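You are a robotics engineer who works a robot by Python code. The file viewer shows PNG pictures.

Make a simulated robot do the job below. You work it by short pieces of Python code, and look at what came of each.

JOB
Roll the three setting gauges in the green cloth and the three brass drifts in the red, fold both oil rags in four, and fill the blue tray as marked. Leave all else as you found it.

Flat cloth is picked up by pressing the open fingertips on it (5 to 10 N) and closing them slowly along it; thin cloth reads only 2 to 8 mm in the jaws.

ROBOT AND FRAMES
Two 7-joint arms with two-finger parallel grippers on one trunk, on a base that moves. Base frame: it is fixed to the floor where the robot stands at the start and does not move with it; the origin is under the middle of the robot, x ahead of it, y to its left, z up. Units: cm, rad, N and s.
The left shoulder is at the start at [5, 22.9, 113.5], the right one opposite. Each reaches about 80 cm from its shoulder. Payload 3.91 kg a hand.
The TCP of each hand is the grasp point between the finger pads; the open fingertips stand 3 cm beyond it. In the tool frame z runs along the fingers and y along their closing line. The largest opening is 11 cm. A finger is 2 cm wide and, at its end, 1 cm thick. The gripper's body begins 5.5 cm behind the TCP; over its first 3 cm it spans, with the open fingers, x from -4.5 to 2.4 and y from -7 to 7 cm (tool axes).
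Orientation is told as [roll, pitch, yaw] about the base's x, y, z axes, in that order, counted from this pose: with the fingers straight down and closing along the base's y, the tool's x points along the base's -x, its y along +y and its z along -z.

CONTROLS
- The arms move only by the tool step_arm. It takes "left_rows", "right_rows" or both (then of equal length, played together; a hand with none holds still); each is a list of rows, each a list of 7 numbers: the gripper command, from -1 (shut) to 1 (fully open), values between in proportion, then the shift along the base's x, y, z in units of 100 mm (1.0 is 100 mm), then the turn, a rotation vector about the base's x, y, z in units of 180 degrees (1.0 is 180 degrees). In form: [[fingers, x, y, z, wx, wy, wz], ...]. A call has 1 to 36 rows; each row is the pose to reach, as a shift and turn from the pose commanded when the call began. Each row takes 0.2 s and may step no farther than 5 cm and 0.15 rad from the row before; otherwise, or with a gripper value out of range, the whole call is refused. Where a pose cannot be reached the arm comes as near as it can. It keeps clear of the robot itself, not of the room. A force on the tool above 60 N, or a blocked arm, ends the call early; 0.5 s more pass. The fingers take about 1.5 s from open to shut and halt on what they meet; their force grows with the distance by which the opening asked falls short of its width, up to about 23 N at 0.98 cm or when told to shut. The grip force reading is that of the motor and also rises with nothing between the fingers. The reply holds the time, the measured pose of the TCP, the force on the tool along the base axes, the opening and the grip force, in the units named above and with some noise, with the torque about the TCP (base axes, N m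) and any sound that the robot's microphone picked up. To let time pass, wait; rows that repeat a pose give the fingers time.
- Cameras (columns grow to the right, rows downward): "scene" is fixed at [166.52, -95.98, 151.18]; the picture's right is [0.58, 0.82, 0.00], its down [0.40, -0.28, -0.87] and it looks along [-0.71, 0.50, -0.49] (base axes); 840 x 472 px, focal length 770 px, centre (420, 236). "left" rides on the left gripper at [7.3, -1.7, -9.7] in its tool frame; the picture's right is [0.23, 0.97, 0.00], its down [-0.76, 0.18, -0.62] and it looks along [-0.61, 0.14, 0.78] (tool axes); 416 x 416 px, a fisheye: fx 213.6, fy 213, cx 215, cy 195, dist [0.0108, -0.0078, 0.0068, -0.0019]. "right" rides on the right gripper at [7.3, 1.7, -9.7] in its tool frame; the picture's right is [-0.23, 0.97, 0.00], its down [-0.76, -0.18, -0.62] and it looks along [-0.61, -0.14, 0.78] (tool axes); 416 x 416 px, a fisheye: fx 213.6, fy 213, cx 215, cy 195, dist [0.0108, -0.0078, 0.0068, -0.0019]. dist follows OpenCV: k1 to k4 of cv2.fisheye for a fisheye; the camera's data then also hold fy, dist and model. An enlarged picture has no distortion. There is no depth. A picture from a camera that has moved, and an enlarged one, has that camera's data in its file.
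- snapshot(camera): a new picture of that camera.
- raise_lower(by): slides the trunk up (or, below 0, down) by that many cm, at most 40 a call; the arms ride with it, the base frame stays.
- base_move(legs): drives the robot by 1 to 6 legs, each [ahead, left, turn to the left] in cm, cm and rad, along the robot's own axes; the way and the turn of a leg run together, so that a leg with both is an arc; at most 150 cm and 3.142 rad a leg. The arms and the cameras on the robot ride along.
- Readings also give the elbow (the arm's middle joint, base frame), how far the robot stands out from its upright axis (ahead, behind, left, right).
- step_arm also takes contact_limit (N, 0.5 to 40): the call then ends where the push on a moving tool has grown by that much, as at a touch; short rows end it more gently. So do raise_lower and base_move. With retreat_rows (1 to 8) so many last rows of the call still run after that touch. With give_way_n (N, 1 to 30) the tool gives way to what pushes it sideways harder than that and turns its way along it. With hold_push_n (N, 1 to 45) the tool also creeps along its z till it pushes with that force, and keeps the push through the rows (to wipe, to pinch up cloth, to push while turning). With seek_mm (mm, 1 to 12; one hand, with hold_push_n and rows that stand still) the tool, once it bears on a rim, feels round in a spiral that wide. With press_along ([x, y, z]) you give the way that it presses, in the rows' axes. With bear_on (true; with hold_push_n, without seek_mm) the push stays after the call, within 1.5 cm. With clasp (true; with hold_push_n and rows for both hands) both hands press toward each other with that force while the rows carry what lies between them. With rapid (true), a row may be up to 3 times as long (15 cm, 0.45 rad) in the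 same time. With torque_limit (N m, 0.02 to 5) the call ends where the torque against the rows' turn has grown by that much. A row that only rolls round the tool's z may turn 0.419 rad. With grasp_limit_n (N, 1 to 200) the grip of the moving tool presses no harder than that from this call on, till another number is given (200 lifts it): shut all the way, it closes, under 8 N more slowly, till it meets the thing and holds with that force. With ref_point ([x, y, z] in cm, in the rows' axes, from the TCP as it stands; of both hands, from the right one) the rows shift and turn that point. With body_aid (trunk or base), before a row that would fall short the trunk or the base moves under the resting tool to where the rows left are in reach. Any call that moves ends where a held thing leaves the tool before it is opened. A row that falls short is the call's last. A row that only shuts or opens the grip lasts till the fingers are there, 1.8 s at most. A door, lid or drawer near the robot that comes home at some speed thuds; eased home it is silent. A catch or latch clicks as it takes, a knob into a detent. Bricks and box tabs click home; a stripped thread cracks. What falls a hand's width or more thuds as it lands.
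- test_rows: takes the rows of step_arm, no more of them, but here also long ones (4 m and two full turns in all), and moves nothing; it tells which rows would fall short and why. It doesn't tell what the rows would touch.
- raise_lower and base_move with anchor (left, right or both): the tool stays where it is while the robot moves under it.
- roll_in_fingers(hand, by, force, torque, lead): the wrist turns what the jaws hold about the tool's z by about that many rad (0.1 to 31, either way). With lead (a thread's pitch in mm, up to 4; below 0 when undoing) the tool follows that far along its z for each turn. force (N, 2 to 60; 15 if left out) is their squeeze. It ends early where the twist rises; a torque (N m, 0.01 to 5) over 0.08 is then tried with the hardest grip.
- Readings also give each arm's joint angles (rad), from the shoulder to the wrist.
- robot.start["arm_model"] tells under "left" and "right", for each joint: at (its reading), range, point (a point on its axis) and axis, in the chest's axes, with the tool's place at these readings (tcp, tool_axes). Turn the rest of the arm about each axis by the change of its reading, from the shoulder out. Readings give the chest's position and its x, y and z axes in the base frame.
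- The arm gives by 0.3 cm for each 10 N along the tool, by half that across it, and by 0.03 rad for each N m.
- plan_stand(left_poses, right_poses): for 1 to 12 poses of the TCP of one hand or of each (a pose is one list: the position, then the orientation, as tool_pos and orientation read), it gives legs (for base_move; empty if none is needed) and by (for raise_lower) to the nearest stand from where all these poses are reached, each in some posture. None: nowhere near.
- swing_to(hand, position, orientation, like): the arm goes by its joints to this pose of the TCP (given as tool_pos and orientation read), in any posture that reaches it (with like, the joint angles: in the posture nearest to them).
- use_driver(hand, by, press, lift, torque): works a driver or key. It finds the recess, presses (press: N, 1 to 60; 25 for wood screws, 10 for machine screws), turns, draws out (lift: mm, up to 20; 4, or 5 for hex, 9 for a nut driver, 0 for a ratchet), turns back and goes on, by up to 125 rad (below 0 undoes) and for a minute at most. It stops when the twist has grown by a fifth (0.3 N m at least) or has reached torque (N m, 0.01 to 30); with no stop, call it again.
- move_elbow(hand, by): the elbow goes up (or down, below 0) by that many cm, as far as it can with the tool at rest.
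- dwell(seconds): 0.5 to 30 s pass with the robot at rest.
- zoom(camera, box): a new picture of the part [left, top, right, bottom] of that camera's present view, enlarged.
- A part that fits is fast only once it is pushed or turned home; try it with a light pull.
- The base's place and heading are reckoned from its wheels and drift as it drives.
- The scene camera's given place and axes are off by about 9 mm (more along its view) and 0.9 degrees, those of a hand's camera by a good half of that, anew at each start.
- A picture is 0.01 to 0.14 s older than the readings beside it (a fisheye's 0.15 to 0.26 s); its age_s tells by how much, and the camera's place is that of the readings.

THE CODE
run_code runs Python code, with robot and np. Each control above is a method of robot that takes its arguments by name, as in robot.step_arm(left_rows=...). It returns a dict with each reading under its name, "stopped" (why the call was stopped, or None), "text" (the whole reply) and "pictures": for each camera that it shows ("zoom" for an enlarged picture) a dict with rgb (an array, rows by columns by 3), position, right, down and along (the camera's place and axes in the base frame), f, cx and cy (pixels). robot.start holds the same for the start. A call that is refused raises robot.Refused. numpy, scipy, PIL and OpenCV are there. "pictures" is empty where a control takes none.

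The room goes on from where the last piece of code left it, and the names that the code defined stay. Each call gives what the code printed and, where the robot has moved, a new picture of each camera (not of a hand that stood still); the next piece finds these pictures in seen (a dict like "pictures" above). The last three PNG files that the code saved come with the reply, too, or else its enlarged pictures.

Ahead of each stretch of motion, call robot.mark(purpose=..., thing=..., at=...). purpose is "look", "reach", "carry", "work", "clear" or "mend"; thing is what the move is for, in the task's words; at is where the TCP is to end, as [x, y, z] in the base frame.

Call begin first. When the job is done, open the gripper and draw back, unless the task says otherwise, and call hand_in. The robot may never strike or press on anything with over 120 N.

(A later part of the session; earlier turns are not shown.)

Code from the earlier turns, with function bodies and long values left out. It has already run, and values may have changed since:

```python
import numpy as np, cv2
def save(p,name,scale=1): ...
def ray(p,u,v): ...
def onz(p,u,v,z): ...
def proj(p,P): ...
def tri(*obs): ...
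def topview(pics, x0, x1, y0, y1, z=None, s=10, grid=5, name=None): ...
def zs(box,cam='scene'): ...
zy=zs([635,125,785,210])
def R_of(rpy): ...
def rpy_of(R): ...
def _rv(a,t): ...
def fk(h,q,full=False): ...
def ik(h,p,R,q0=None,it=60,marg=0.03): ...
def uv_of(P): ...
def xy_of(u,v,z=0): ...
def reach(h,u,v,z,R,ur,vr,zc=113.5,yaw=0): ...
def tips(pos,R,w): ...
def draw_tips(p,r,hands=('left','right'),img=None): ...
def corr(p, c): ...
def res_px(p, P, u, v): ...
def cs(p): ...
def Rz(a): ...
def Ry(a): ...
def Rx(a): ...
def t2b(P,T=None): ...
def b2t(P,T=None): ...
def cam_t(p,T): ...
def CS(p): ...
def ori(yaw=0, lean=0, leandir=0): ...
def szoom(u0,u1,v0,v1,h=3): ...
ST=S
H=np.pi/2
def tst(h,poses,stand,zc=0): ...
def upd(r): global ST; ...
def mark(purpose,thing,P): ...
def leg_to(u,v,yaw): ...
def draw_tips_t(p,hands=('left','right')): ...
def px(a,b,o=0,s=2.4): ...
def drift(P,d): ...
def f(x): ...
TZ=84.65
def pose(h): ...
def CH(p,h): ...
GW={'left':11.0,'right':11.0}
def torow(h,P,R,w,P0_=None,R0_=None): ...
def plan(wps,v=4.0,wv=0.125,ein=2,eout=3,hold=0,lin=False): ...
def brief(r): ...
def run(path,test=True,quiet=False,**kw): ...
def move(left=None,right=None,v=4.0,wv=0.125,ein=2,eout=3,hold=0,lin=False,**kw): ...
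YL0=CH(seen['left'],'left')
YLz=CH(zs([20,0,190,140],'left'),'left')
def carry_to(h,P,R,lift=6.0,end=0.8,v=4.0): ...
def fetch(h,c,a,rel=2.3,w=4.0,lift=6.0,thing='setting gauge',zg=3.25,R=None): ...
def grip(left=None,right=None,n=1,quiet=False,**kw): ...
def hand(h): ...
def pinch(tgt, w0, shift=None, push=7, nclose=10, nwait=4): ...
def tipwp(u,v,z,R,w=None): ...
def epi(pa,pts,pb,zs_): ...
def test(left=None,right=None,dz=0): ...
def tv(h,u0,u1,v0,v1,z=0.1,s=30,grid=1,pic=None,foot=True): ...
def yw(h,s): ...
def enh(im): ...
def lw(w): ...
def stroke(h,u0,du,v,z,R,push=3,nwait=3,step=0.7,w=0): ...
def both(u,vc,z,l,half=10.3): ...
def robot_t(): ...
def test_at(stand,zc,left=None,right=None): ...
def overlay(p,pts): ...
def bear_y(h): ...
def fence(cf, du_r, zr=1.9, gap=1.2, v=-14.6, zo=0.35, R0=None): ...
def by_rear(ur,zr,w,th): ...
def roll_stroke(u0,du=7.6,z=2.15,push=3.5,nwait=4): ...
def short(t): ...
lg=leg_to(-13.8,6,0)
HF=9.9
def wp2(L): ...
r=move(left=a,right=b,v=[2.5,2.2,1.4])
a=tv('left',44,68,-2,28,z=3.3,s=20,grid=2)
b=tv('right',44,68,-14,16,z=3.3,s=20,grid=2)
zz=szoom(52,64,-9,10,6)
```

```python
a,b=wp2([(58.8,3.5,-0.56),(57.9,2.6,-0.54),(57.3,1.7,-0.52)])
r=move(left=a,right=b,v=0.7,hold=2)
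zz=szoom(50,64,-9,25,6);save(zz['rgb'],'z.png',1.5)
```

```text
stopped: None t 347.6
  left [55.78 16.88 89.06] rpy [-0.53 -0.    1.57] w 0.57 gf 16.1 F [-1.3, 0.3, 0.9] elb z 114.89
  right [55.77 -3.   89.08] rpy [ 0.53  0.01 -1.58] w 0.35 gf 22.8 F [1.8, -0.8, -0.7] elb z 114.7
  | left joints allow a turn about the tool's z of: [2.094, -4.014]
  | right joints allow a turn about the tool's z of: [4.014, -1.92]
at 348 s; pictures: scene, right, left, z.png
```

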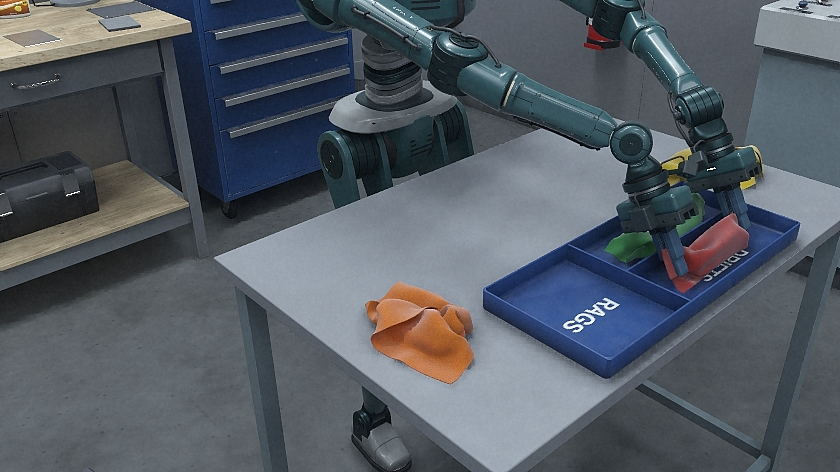

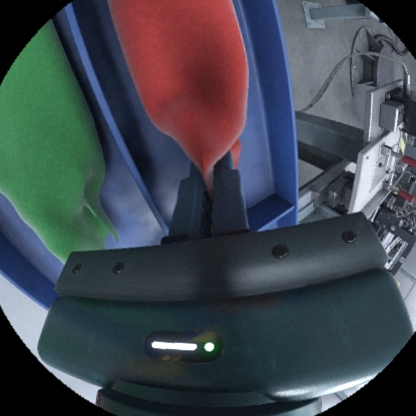

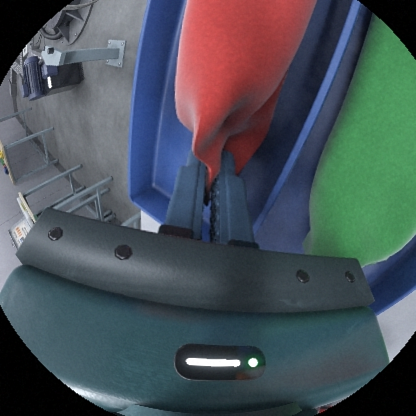

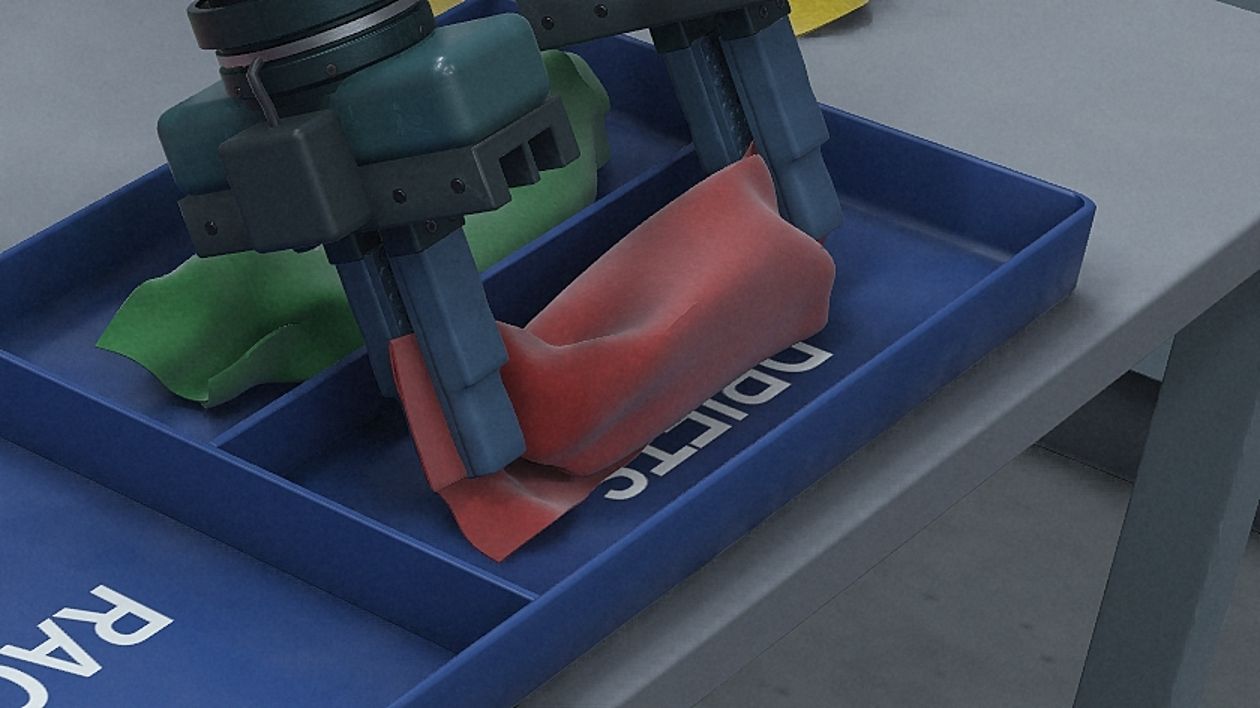

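```python
mark('clear','red roll in DRIFTS',tipwp(50,-4,11,ori(-H,-0.4))[0])
r=grip(left=2.7,right=2.7,quiet=True)
a=[tipwp(55.3,17.5,5.4,ori(H,-0.52),2.7),tipwp(50,19,11,ori(H,-0.4),2.7)]
b=[tipwp(55.3,-3.5,5.4,ori(-H,-0.52),2.7),tipwp(50,-5,11,ori(-H,-0.4),2.7)]
r=move(left=a,right=b,v=[1.3,2.5])
zz=szoom(42,64,-9,25,4);save(zz['rgb'],'z.png',1.5)
a=tv('left',38,66,-12,28,z=2,s=16,grid=2,foot=False);b=tv('right',38,66,-12,28,z=2,s=16,grid=2,foot=False)
save(np.hstack([a,b]),'t.png')
```

```text
stopped: None t 351.3
  left [48.79 18.94 98.42] rpy [-0.4   0.    1.57] w 2.67 gf 0.0 F [0.4, 0.2, 0.1] elb z 120.89
  right [48.82 -5.06 98.4 ] rpy [ 0.4   0.   -1.57] w 2.67 gf 0.0 F [0.5, 0.3, -0.4] elb z 120.29
  | left joints allow a turn about the tool's z of: [2.269, -3.84]
  | right joints allow a turn about the tool's z of: [3.84, -2.269]
at 351 s; pictures: scene, right, left, z.png, t.png
```

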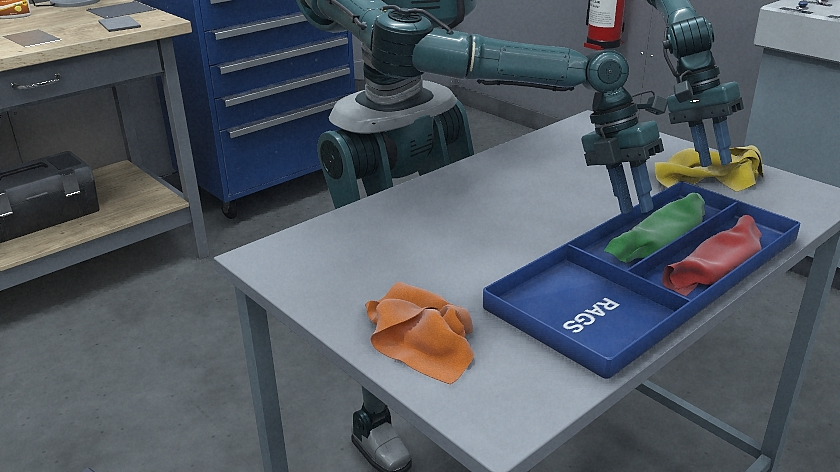

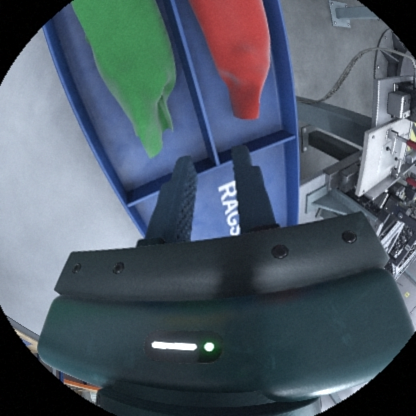

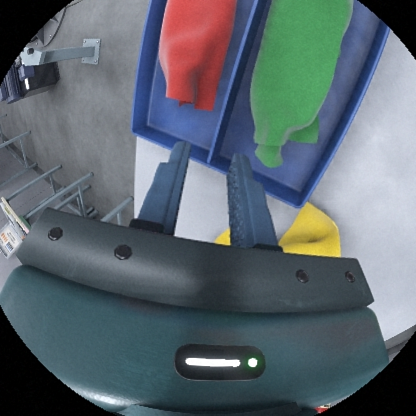

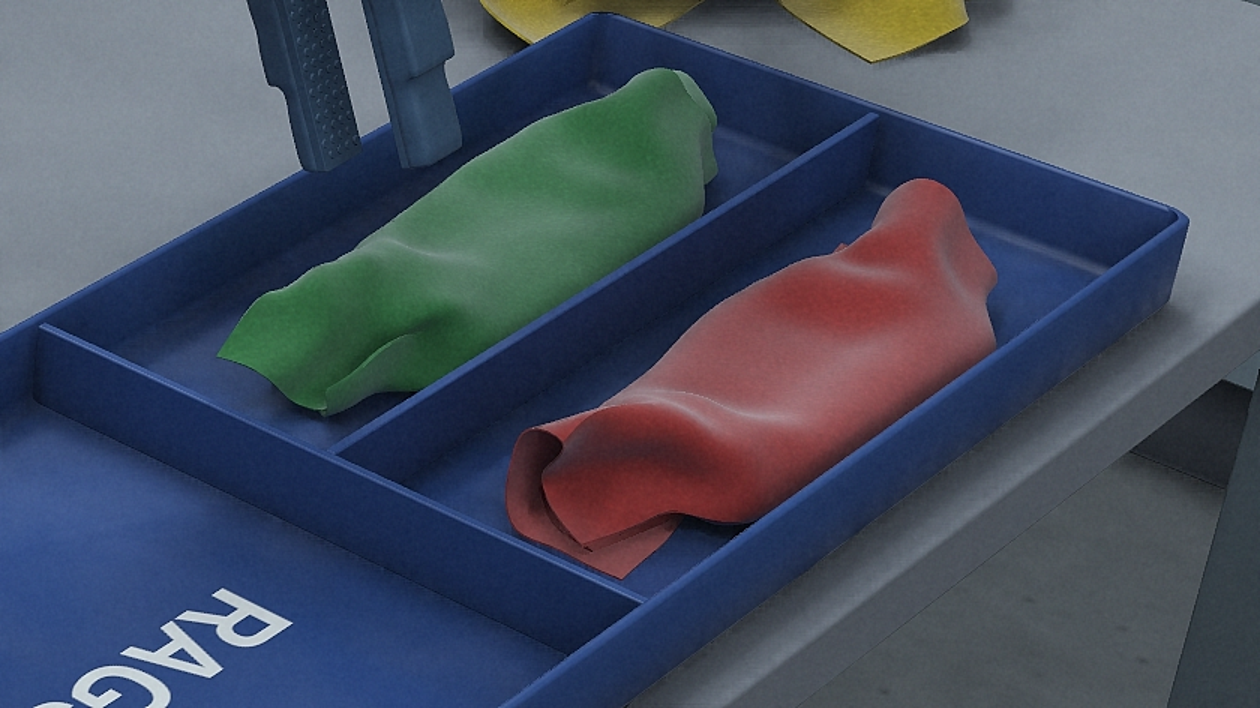

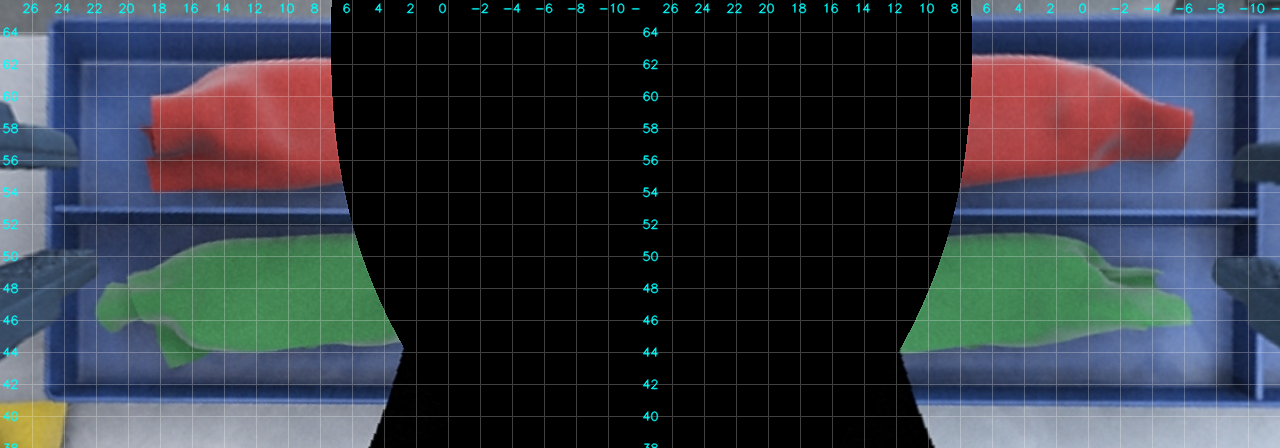

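```python
for n in ['zy','zo','YL0','YLz','OR0']:
    p=globals()[n];print(n,type(p),p['rgb'].shape if isinstance(p,dict) else None,p.get('position') if isinstance(p,dict) else None)
save(zy['rgb'],'a.png',1.5);save(YLz['rgb'],'b.png',2);save(YL0['rgb'],'c.png',2)
```

```text
zy <class 'dict'> (472, 840, 3) [166.52 -95.98 151.18]
zo <class 'dict'> (472, 840, 3) [166.52 -95.98 151.18]
YL0 <class 'dict'> (416, 416, 3) [ 24.2   34.15 112.21]
YLz <class 'dict'> (416, 416, 3) [ 24.2   34.15 112.21]
OR0 <class 'dict'> (416, 416, 3) [ 42.46 -50.58 100.24]
at 351 s; pictures: a.png, b.png, c.png
```

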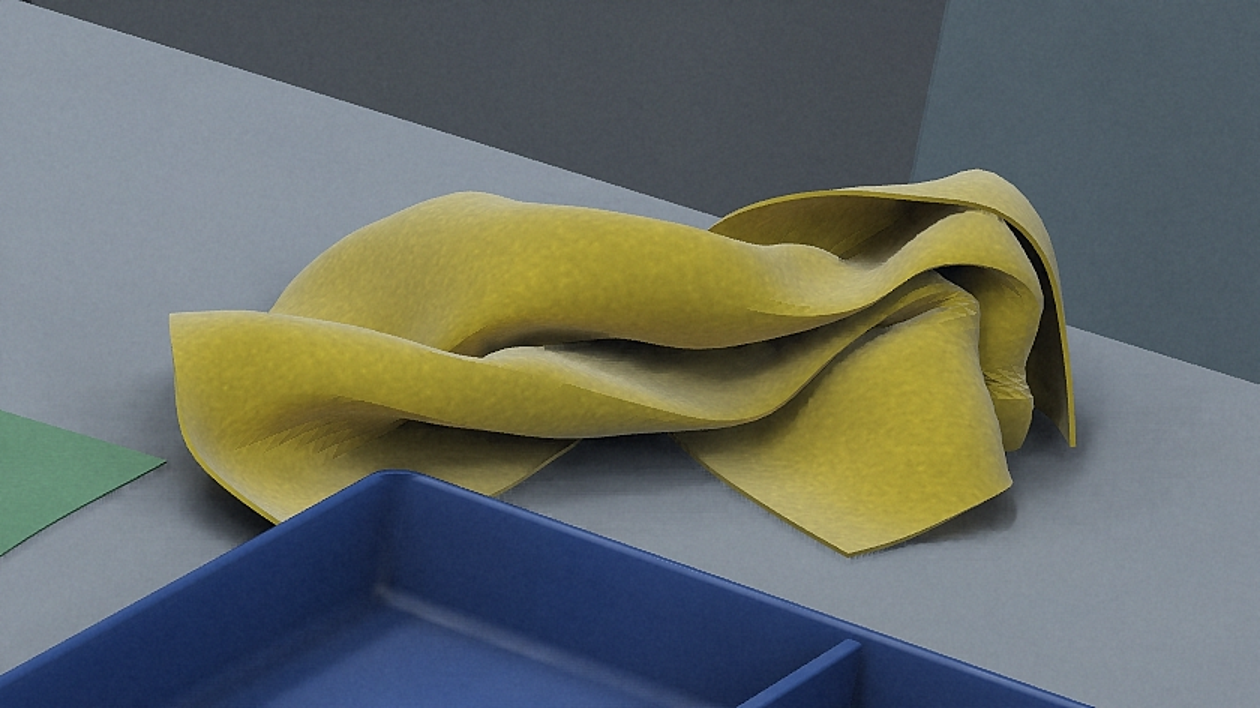

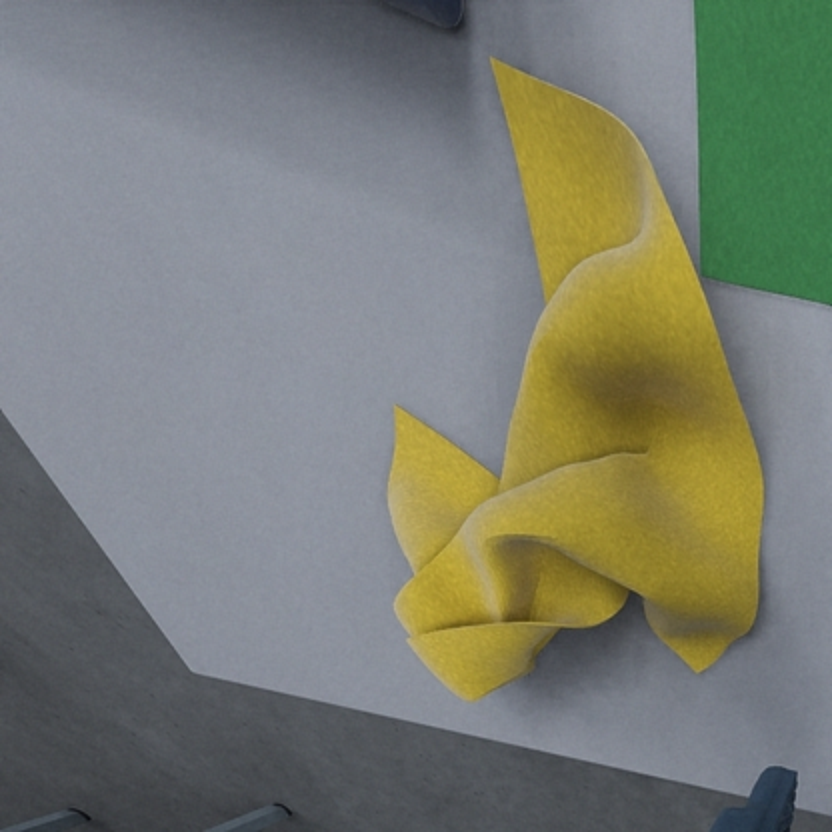

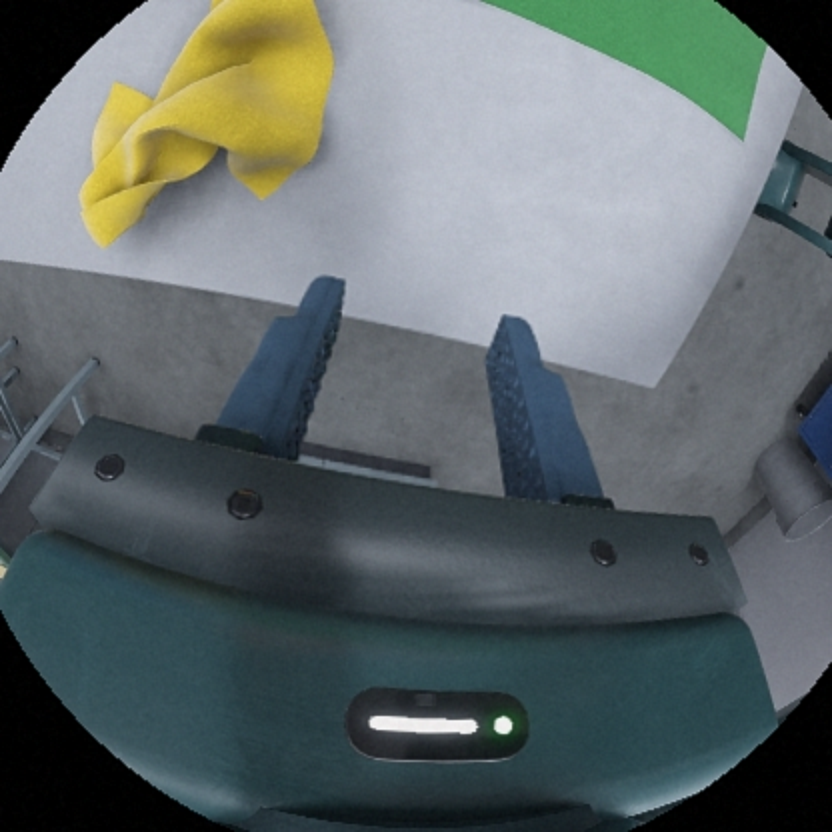

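```python
Z=CS(zy)
def T2(a,b): 
    return tri((Z,a[0]/1.5,a[1]/1.5),(YLz,b[0]/2,b[1]/2))
print('B',T2((850,554),(396,405)))
print('C',T2((1074,445),(472,702)))
print('left cusp',T2((170,313),(625,125)))
print('A',onz(YLz,490/2,57/2,TZ+.2),'D',onz(YLz,698/2,673/2,TZ+.2),'B',onz(YLz,396/2,405/2,TZ+.2))
im=topview(YLz,24,56,18,52,z=TZ+1,s=26,grid=2);save(im,'t.png')
```

```text
B (array([47.08, 34.66, 84.61]), [0.26, 0.26])
C (array([47.37, 47.21, 84.25]), [1.05, 1.05])
left cusp (array([33.92, 26.6 , 89.04]), [0.05, 0.05])
A [39.88 25.08 84.85] D [33.87 42.6  84.85] B [46.6  34.51 84.85]
at 351 s; pictures: t.png
```

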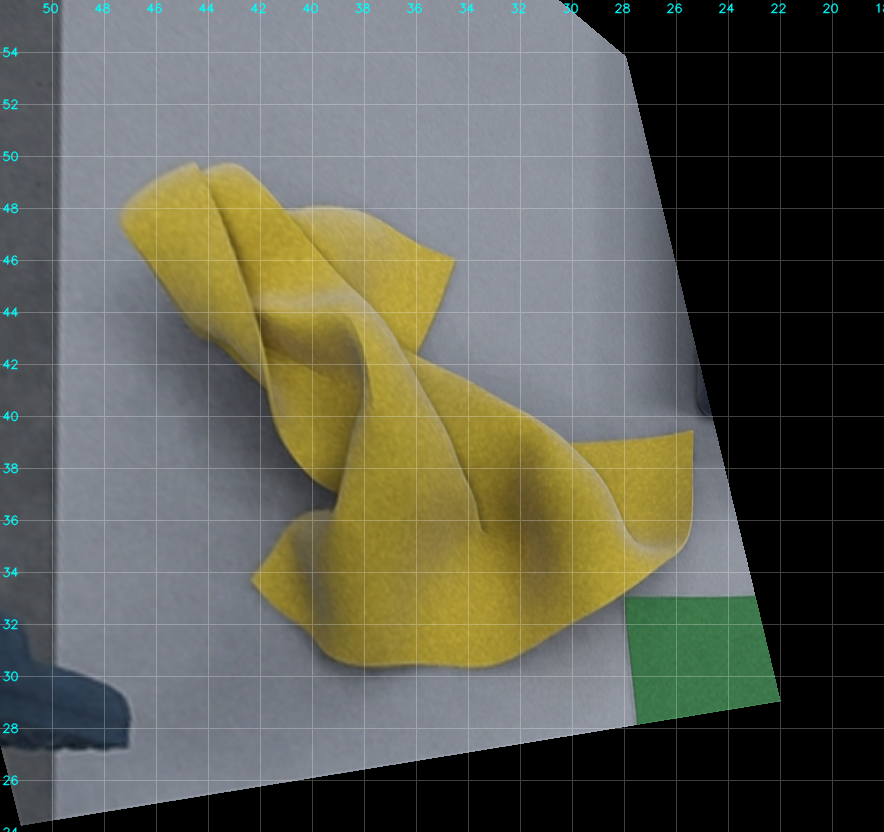

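```python
D2R=np.pi/180
for stand in [(-14,20,0),(-16,22,0),(-18,25,0)]:
    for nm,h,wp in [('A r-90','right',tipwp(38,26,0.2,ori(-H))),('A r-180','right',tipwp(38,26,0.2,ori(-3.1))),('B l165','left',tipwp(46.5,36,0.2,ori(165*D2R))),('B l75','left',tipwp(46.5,36,0.2,ori(75*D2R))),('D','left',tipwp(34,41,0.2,ori(135*D2R)))]:
        t=test_at(stand,124.1,**{h:[wp]})
        print(stand,nm,short(t)[:150])
```

```text
(-14, 20, 0) A r-90 OK
(-14, 20, 0) A r-180 OK
(-14, 20, 0) B l165 OK
(-14, 20, 0) B l75 OK
(-14, 20, 0) D OK
(-16, 22, 0) A r-90 OK
(-16, 22, 0) A r-180 OK
(-16, 22, 0) B l165 OK
(-16, 22, 0) B l75 OK
(-16, 22, 0) D OK
(-18, 25, 0) A r-90 OK
(-18, 25, 0) A r-180 OK
(-18, 25, 0) B l165 left hand would fall short: row 11, 12, 13, 14 (row 11: the arm is stretched; short by 0.8 cm and 0.105 rad; the last pose is in reach with the trunk 
(-18, 25, 0) B l75 left hand would fall short: row 5, 6, 7 (row 5: the arm is stretched; short by 0.4 cm and 0.017 rad; the last pose is in reach with the trunk moved by
(-18, 25, 0) D OK
at 351 s; pictures: scene
```

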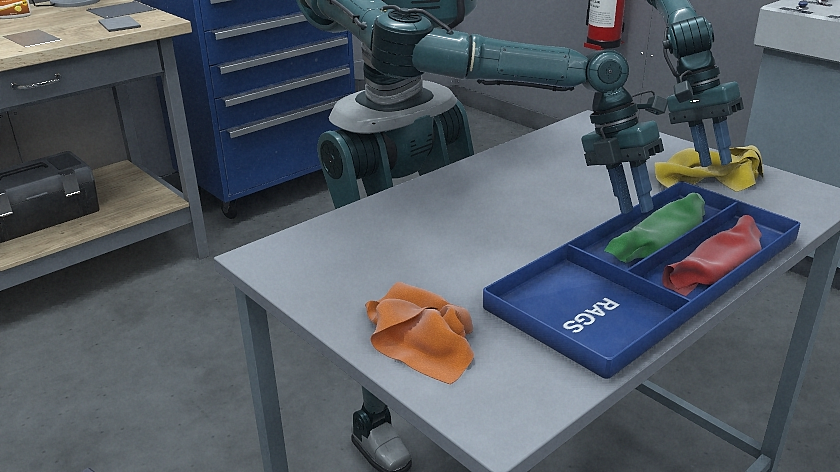

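```python
RB=ori(165*D2R)
mark('reach','corner of the yellow oil rag',tipwp(47,36.5,0.2,RB)[0])
r=move(left=[tipwp(47,27,12.5,ori(125*D2R,-0.2),3.0),tipwp(45.5,36,11,RB,3.0)],v=3)
YL1=hand('left');save(YL1['rgb'],'l.png',2)
zz=szoom(30,50,24,48,7);save(zz['rgb'],'z.png',1.5);ZY1=zz
```

```text
stopped: None t 354.6
  left [45.56 36.03 98.55] rpy [0.   0.   2.88] w 2.97 gf 0.1 F [0.1, 0.0, -0.1] elb z 120.7
  right [48.8  -5.06 98.42] rpy [ 0.4   0.   -1.57] w 2.67 gf 0.1 F [0.6, 0.3, -0.1] elb z 120.29
  | left joints allow a turn about the tool's z of: [2.967, -2.793]
at 355 s; pictures: scene, left, l.png, z.png
```

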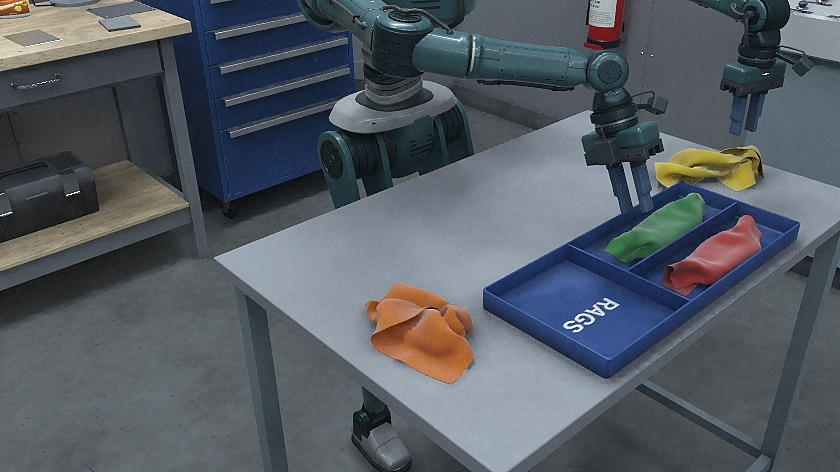

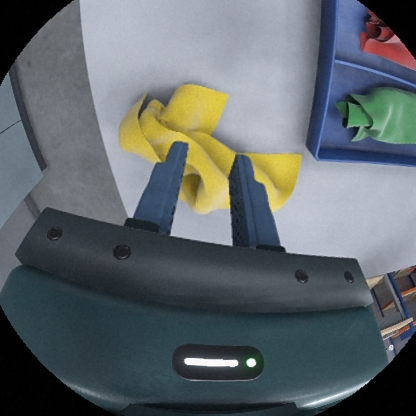

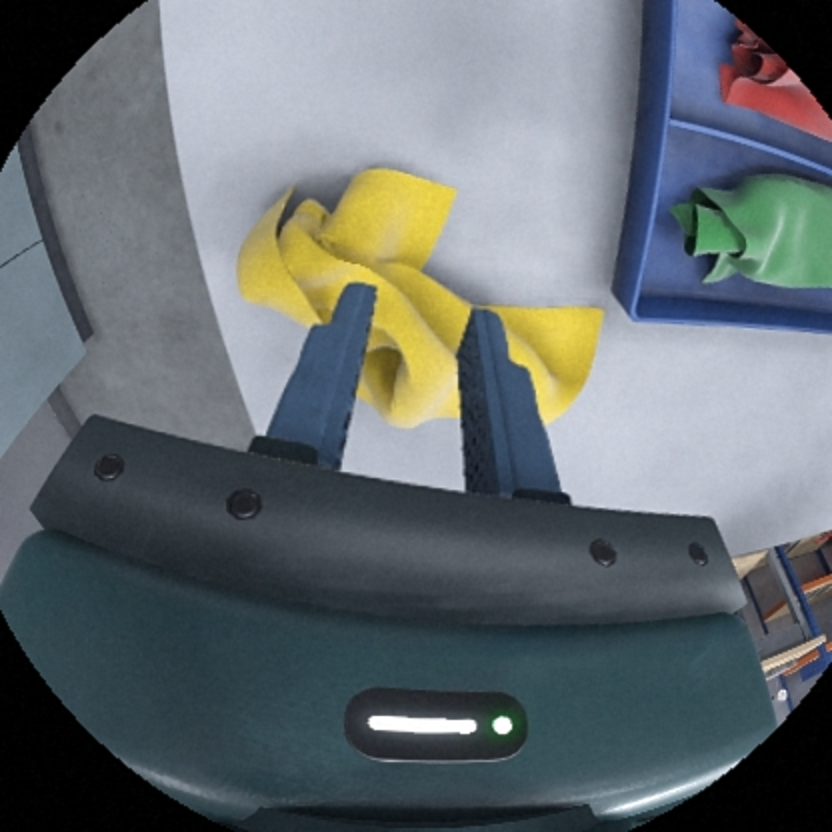

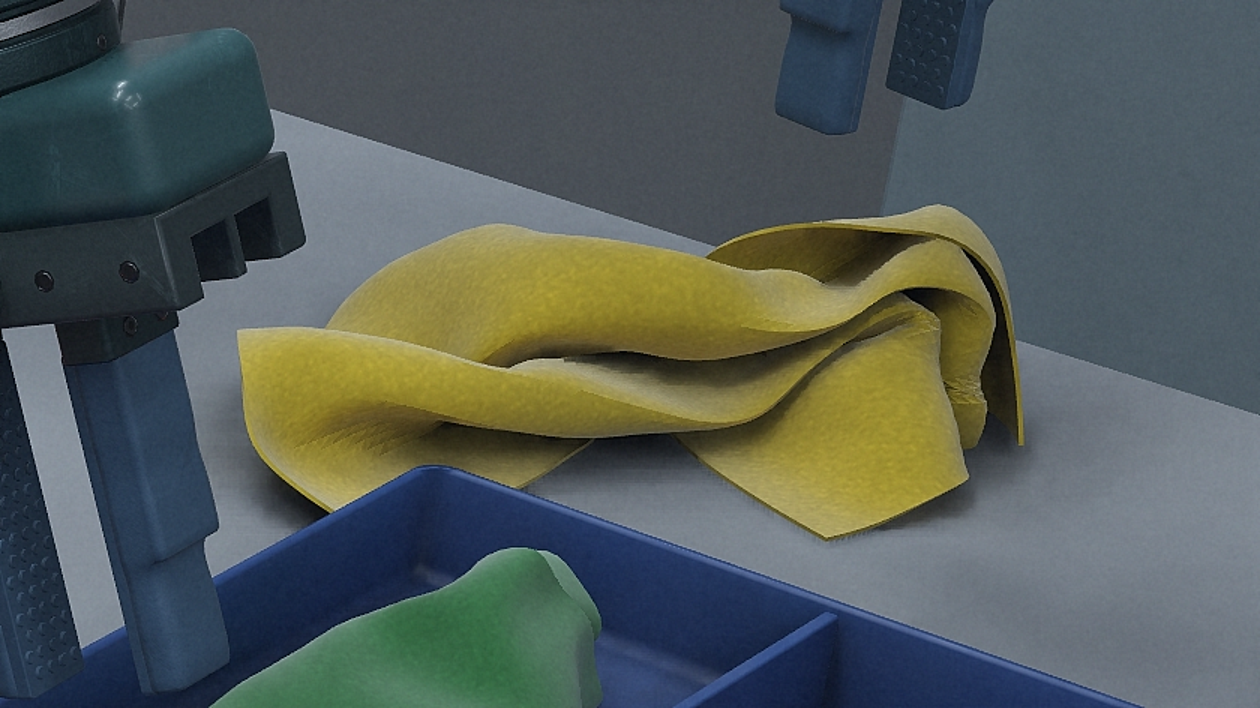

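```python
zl=CH(zs([110,70,310,230],'left'),'left');save(zl['rgb'],'l.png',2.4)
save(tv('left',30,54,22,50,z=0.3,s=30,pic=YL1),'t.png')
zz=szoom(42,50,34,46,6);save(zz['rgb'],'z.png',1.5);ZY2=zz
```

```text
at 355 s; pictures: l.png, t.png, z.png
```

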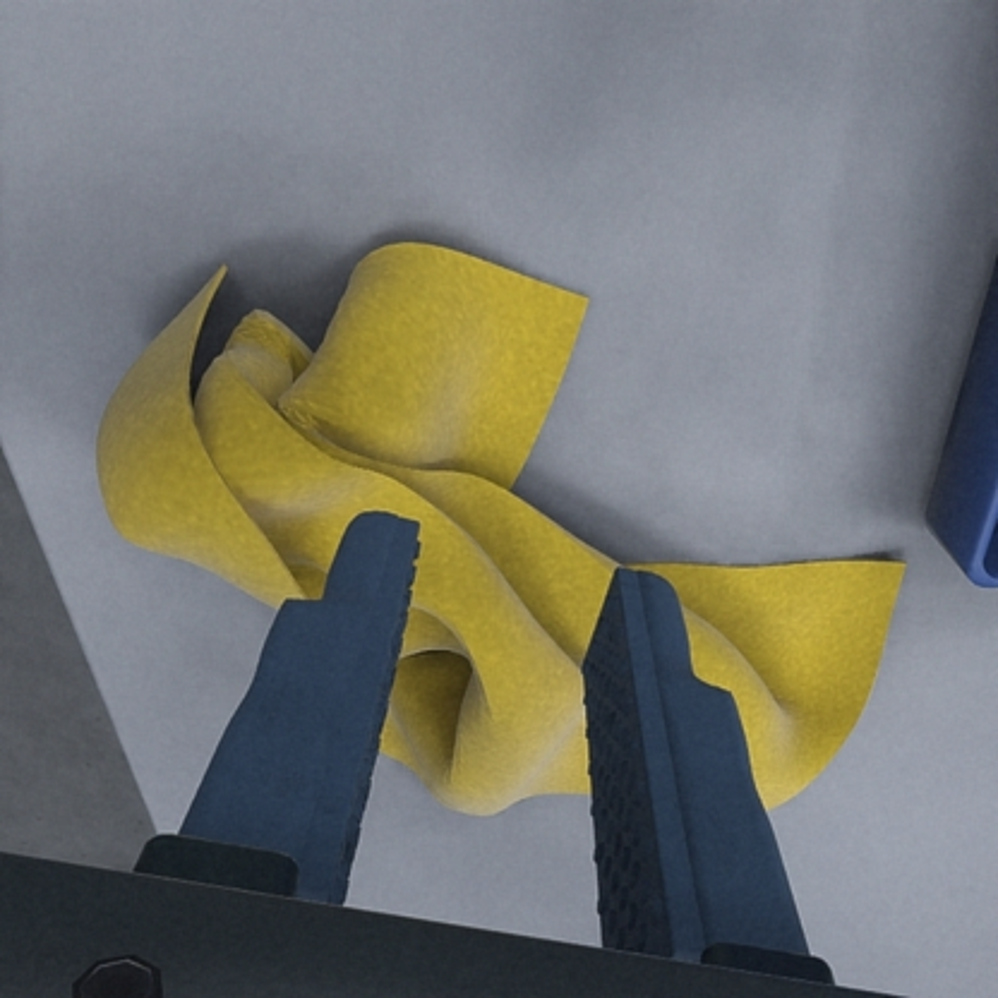

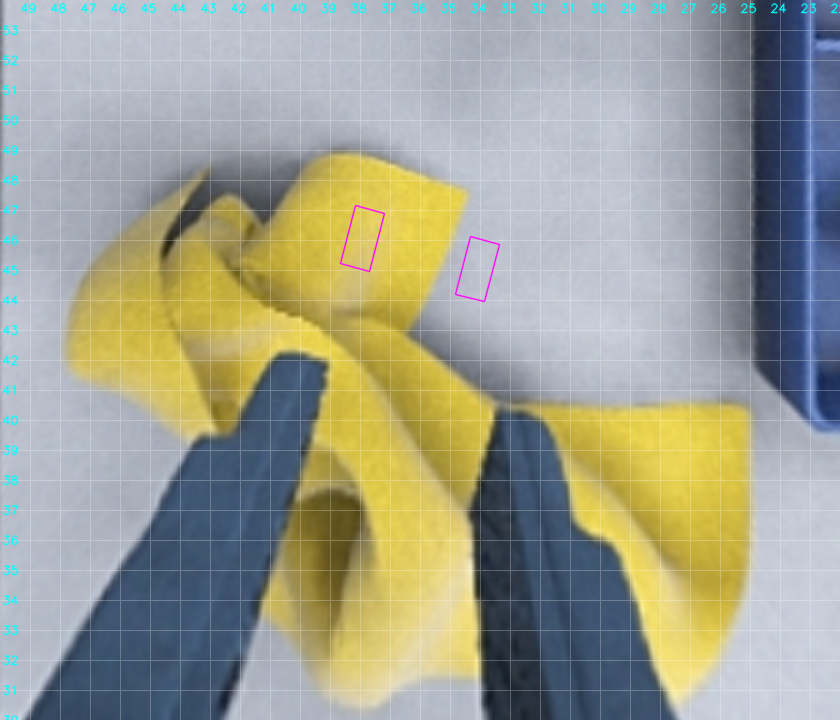

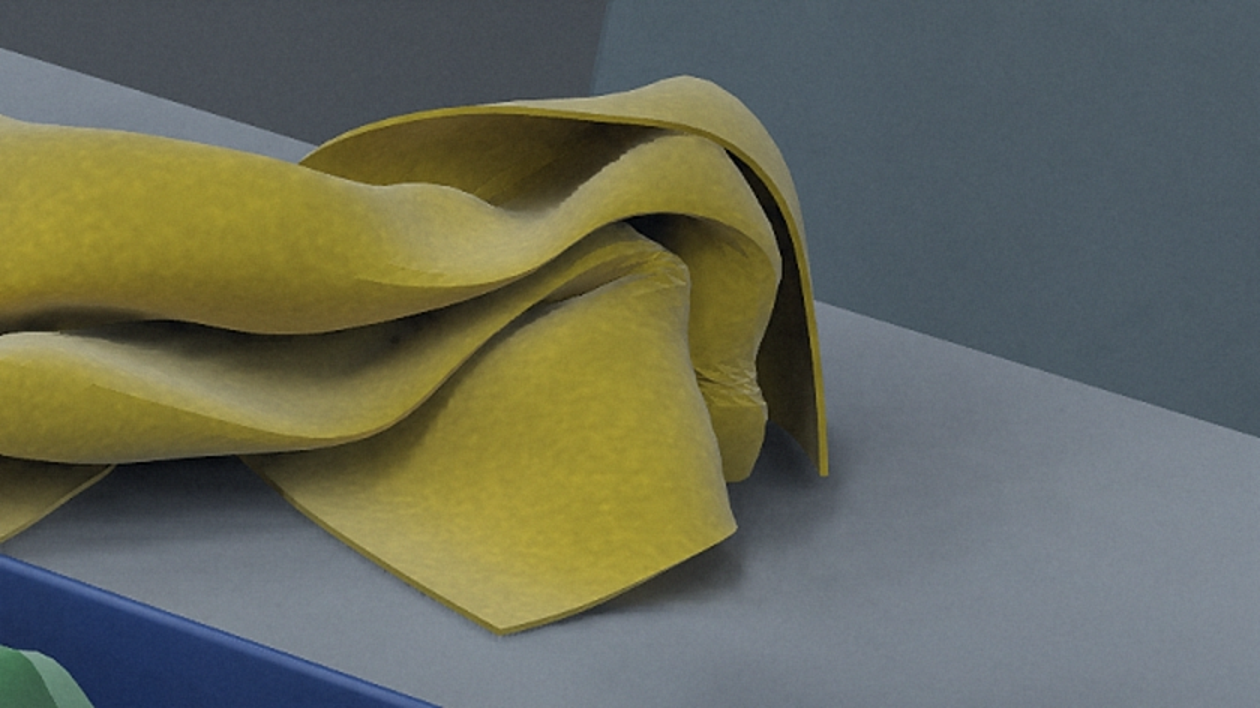

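```python
RB=ori(162*D2R)
r=move(left=[tipwp(47.6,36.9,6,RB,3.0),tipwp(47.8,37.0,1.9,RB,3.0)],v=[2.5,1.5])
save(tv('left',40,54,29,45,z=0.4,s=50),'t.png')
zz=szoom(42,51,32,44,6);save(zz['rgb'],'z.png',1.5)
```

```text
stopped: None t 356.6
  left [47.77 36.92 89.53] rpy [0.   0.   2.83] w 2.97 gf 0.0 F [0.3, 0.0, 0.3] elb z 116.31
  right [48.8  -5.07 98.41] rpy [ 0.4   0.   -1.57] w 2.67 gf 0.1 F [0.7, 0.1, -0.2] elb z 120.29
  | left joints allow a turn about the tool's z of: [2.793, -3.142]
at 357 s; pictures: scene, left, t.png, z.png
```

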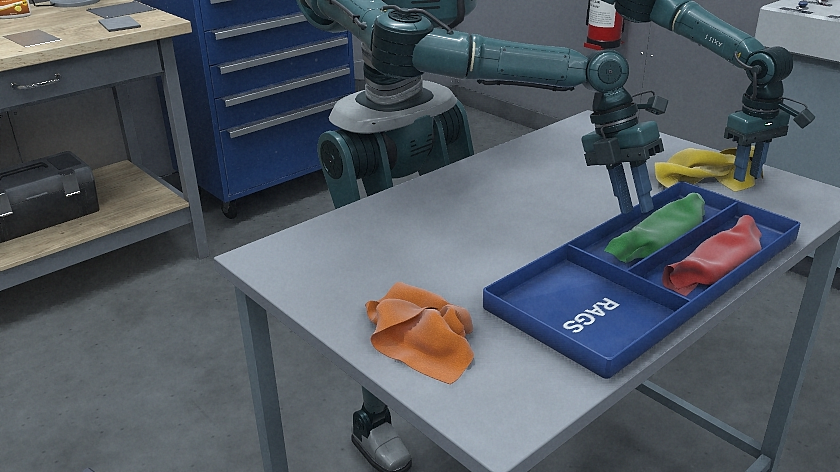

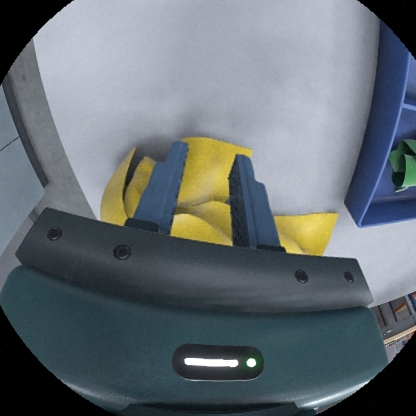

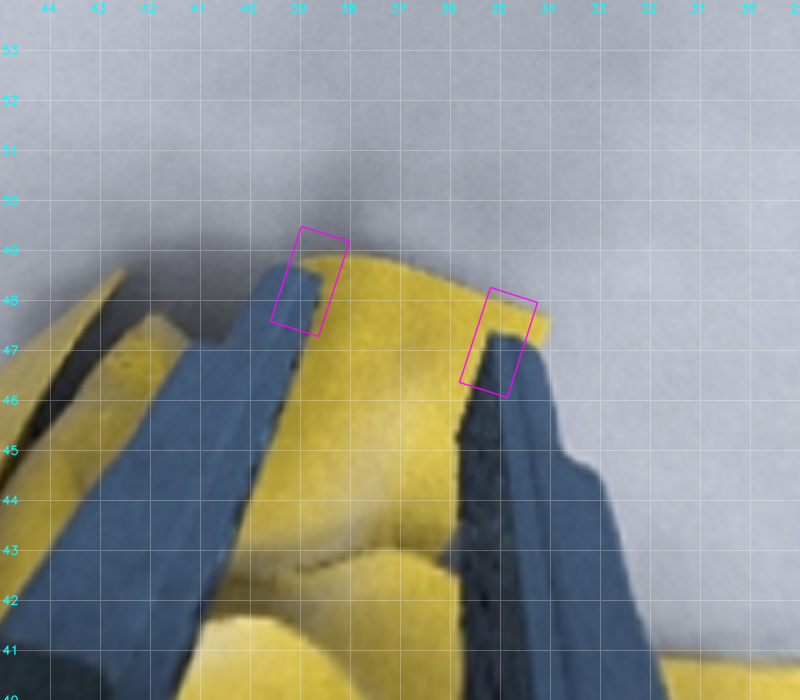

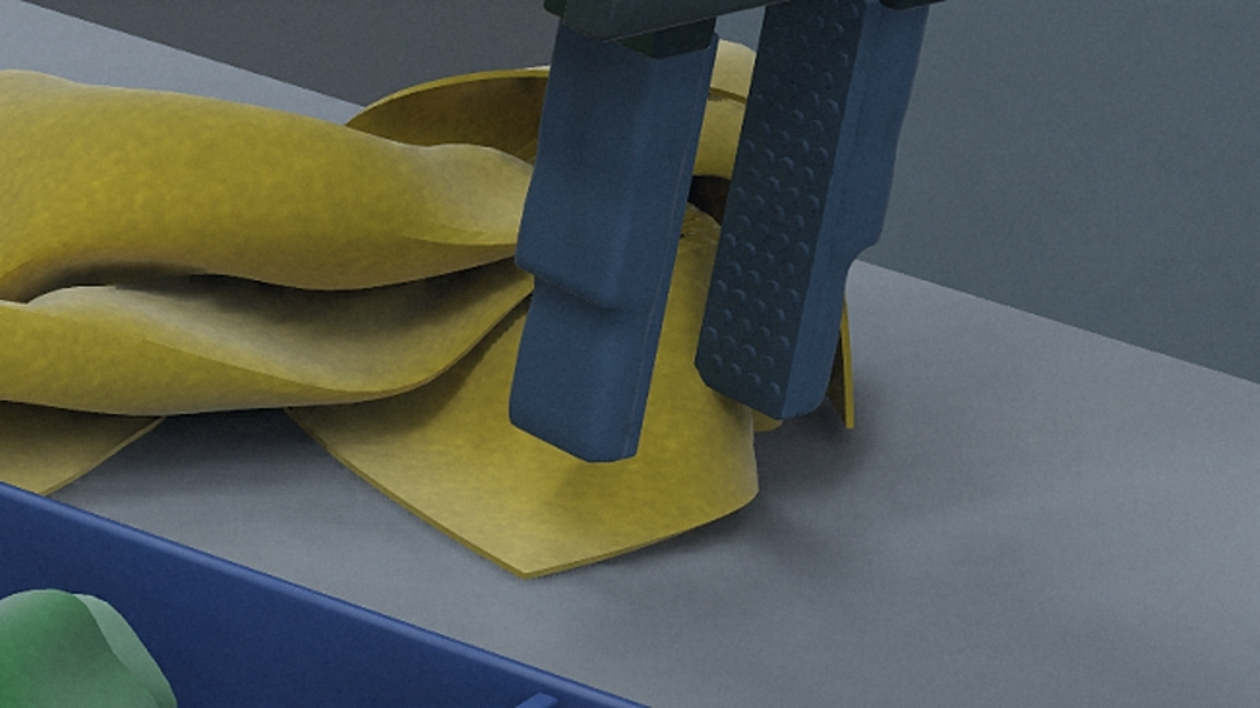

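```python
def pinch2(tgt,w0,shift=None,push=7,nclose=6,nwait=4,wl=1.45):
    rows={}
    for h,(P,R) in tgt.items():
        sh=np.zeros(3) if shift is None else np.asarray(shift[h],float)
        L=[torow(h,P,R,w0)]*(nwait+1)
        for w in np.linspace(w0,wl,nclose+1)[1:]: L.append(torow(h,P+sh*(1-w/w0),R,w))
        L+=[torow(h,P+sh,R,0)]*3; rows[h+'_rows']=L; GW[h]=0
    r=upd(robot.step_arm(**rows,hold_push_n=push));brief(r);return r
r=move(left=[tipwp(47.7,36.9,0.7,RB,3.0)],v=1.0,quiet=True);print(ST['left_wrist_force'])
r=pinch2({'left':tipwp(47.7,36.9,0.6,RB)[:2]},3.0,nclose=5,nwait=5)
zz=szoom(42,51,32,44,6);save(zz['rgb'],'z.png',1.5)
```

```text
[0.3, 0.1, 0.3]
stopped: None t 365.7
  left [47.76 36.93 87.66] rpy [0.   0.   2.83] w 0.0 gf 9.1 F [-0.1, 0.0, 7.3] elb z 115.3
  right [48.75 -5.12 98.45] rpy [ 0.4   0.   -1.57] w 2.67 gf 0.1 F [0.5, 0.1, -0.3] elb z 120.29
  | left joints allow a turn about the tool's z of: [2.618, -3.142]
at 366 s; pictures: scene, left, z.png
```

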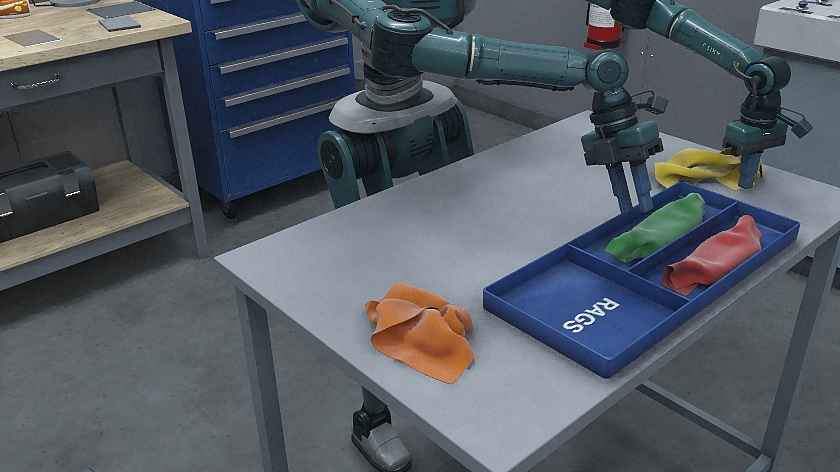

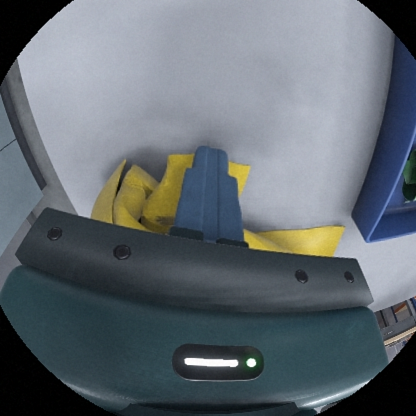

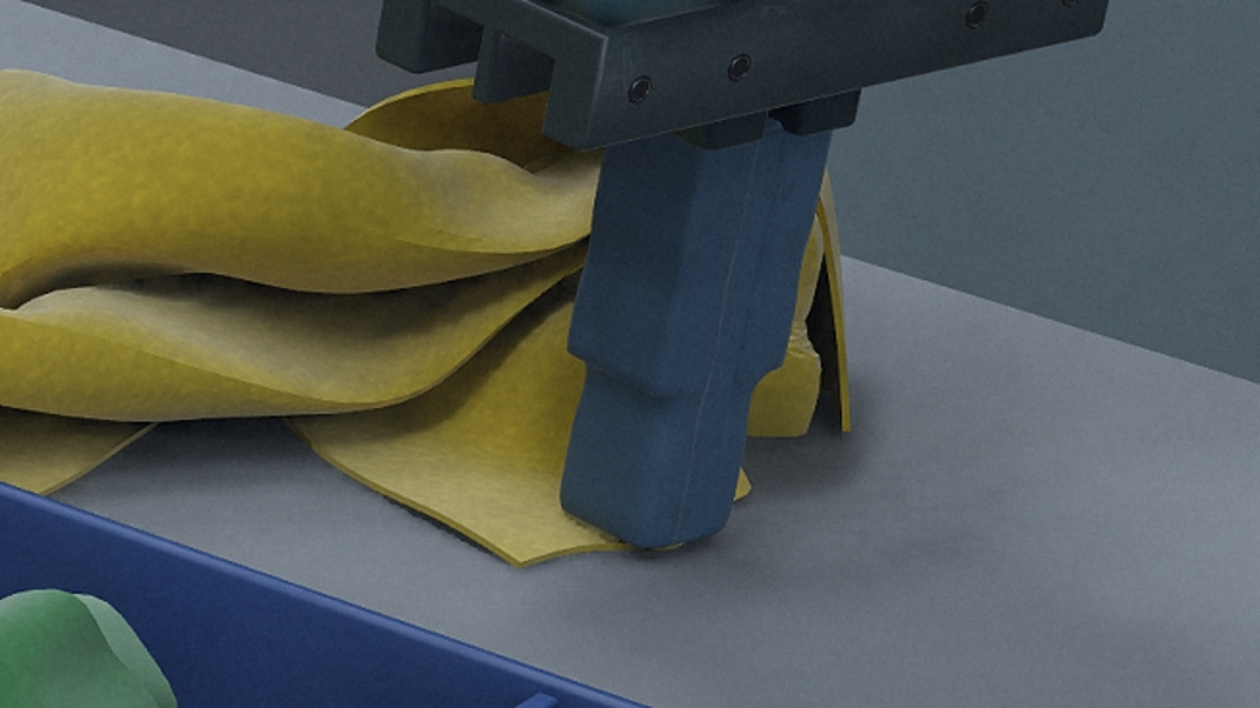

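```python
mark('mend','corner of the yellow oil rag',tipwp(47.2,37,0.2,RB)[0])
r=move(left=[tipwp(47.7,36.9,1.4,RB,0),tipwp(47.4,36.8,2.4,RB,5.6)],v=1.0,hold=1)
save(tv('left',40,54,29,45,z=0.4,s=50),'t.png')
zz=szoom(42,51,32,44,6);save(zz['rgb'],'z.png',1.5)
```

```text
stopped: None t 367.3
  left [47.34 36.85 89.71] rpy [ 0.   -0.    2.83] w 5.62 gf 0.1 F [0.1, -0.1, 0.3] elb z 116.39
  right [48.81 -5.09 98.42] rpy [ 0.4   0.   -1.57] w 2.67 gf 0.0 F [0.3, 0.2, -0.2] elb z 120.29
  | left joints allow a turn about the tool's z of: [2.793, -3.142]
at 367 s; pictures: scene, left, t.png, z.png
```

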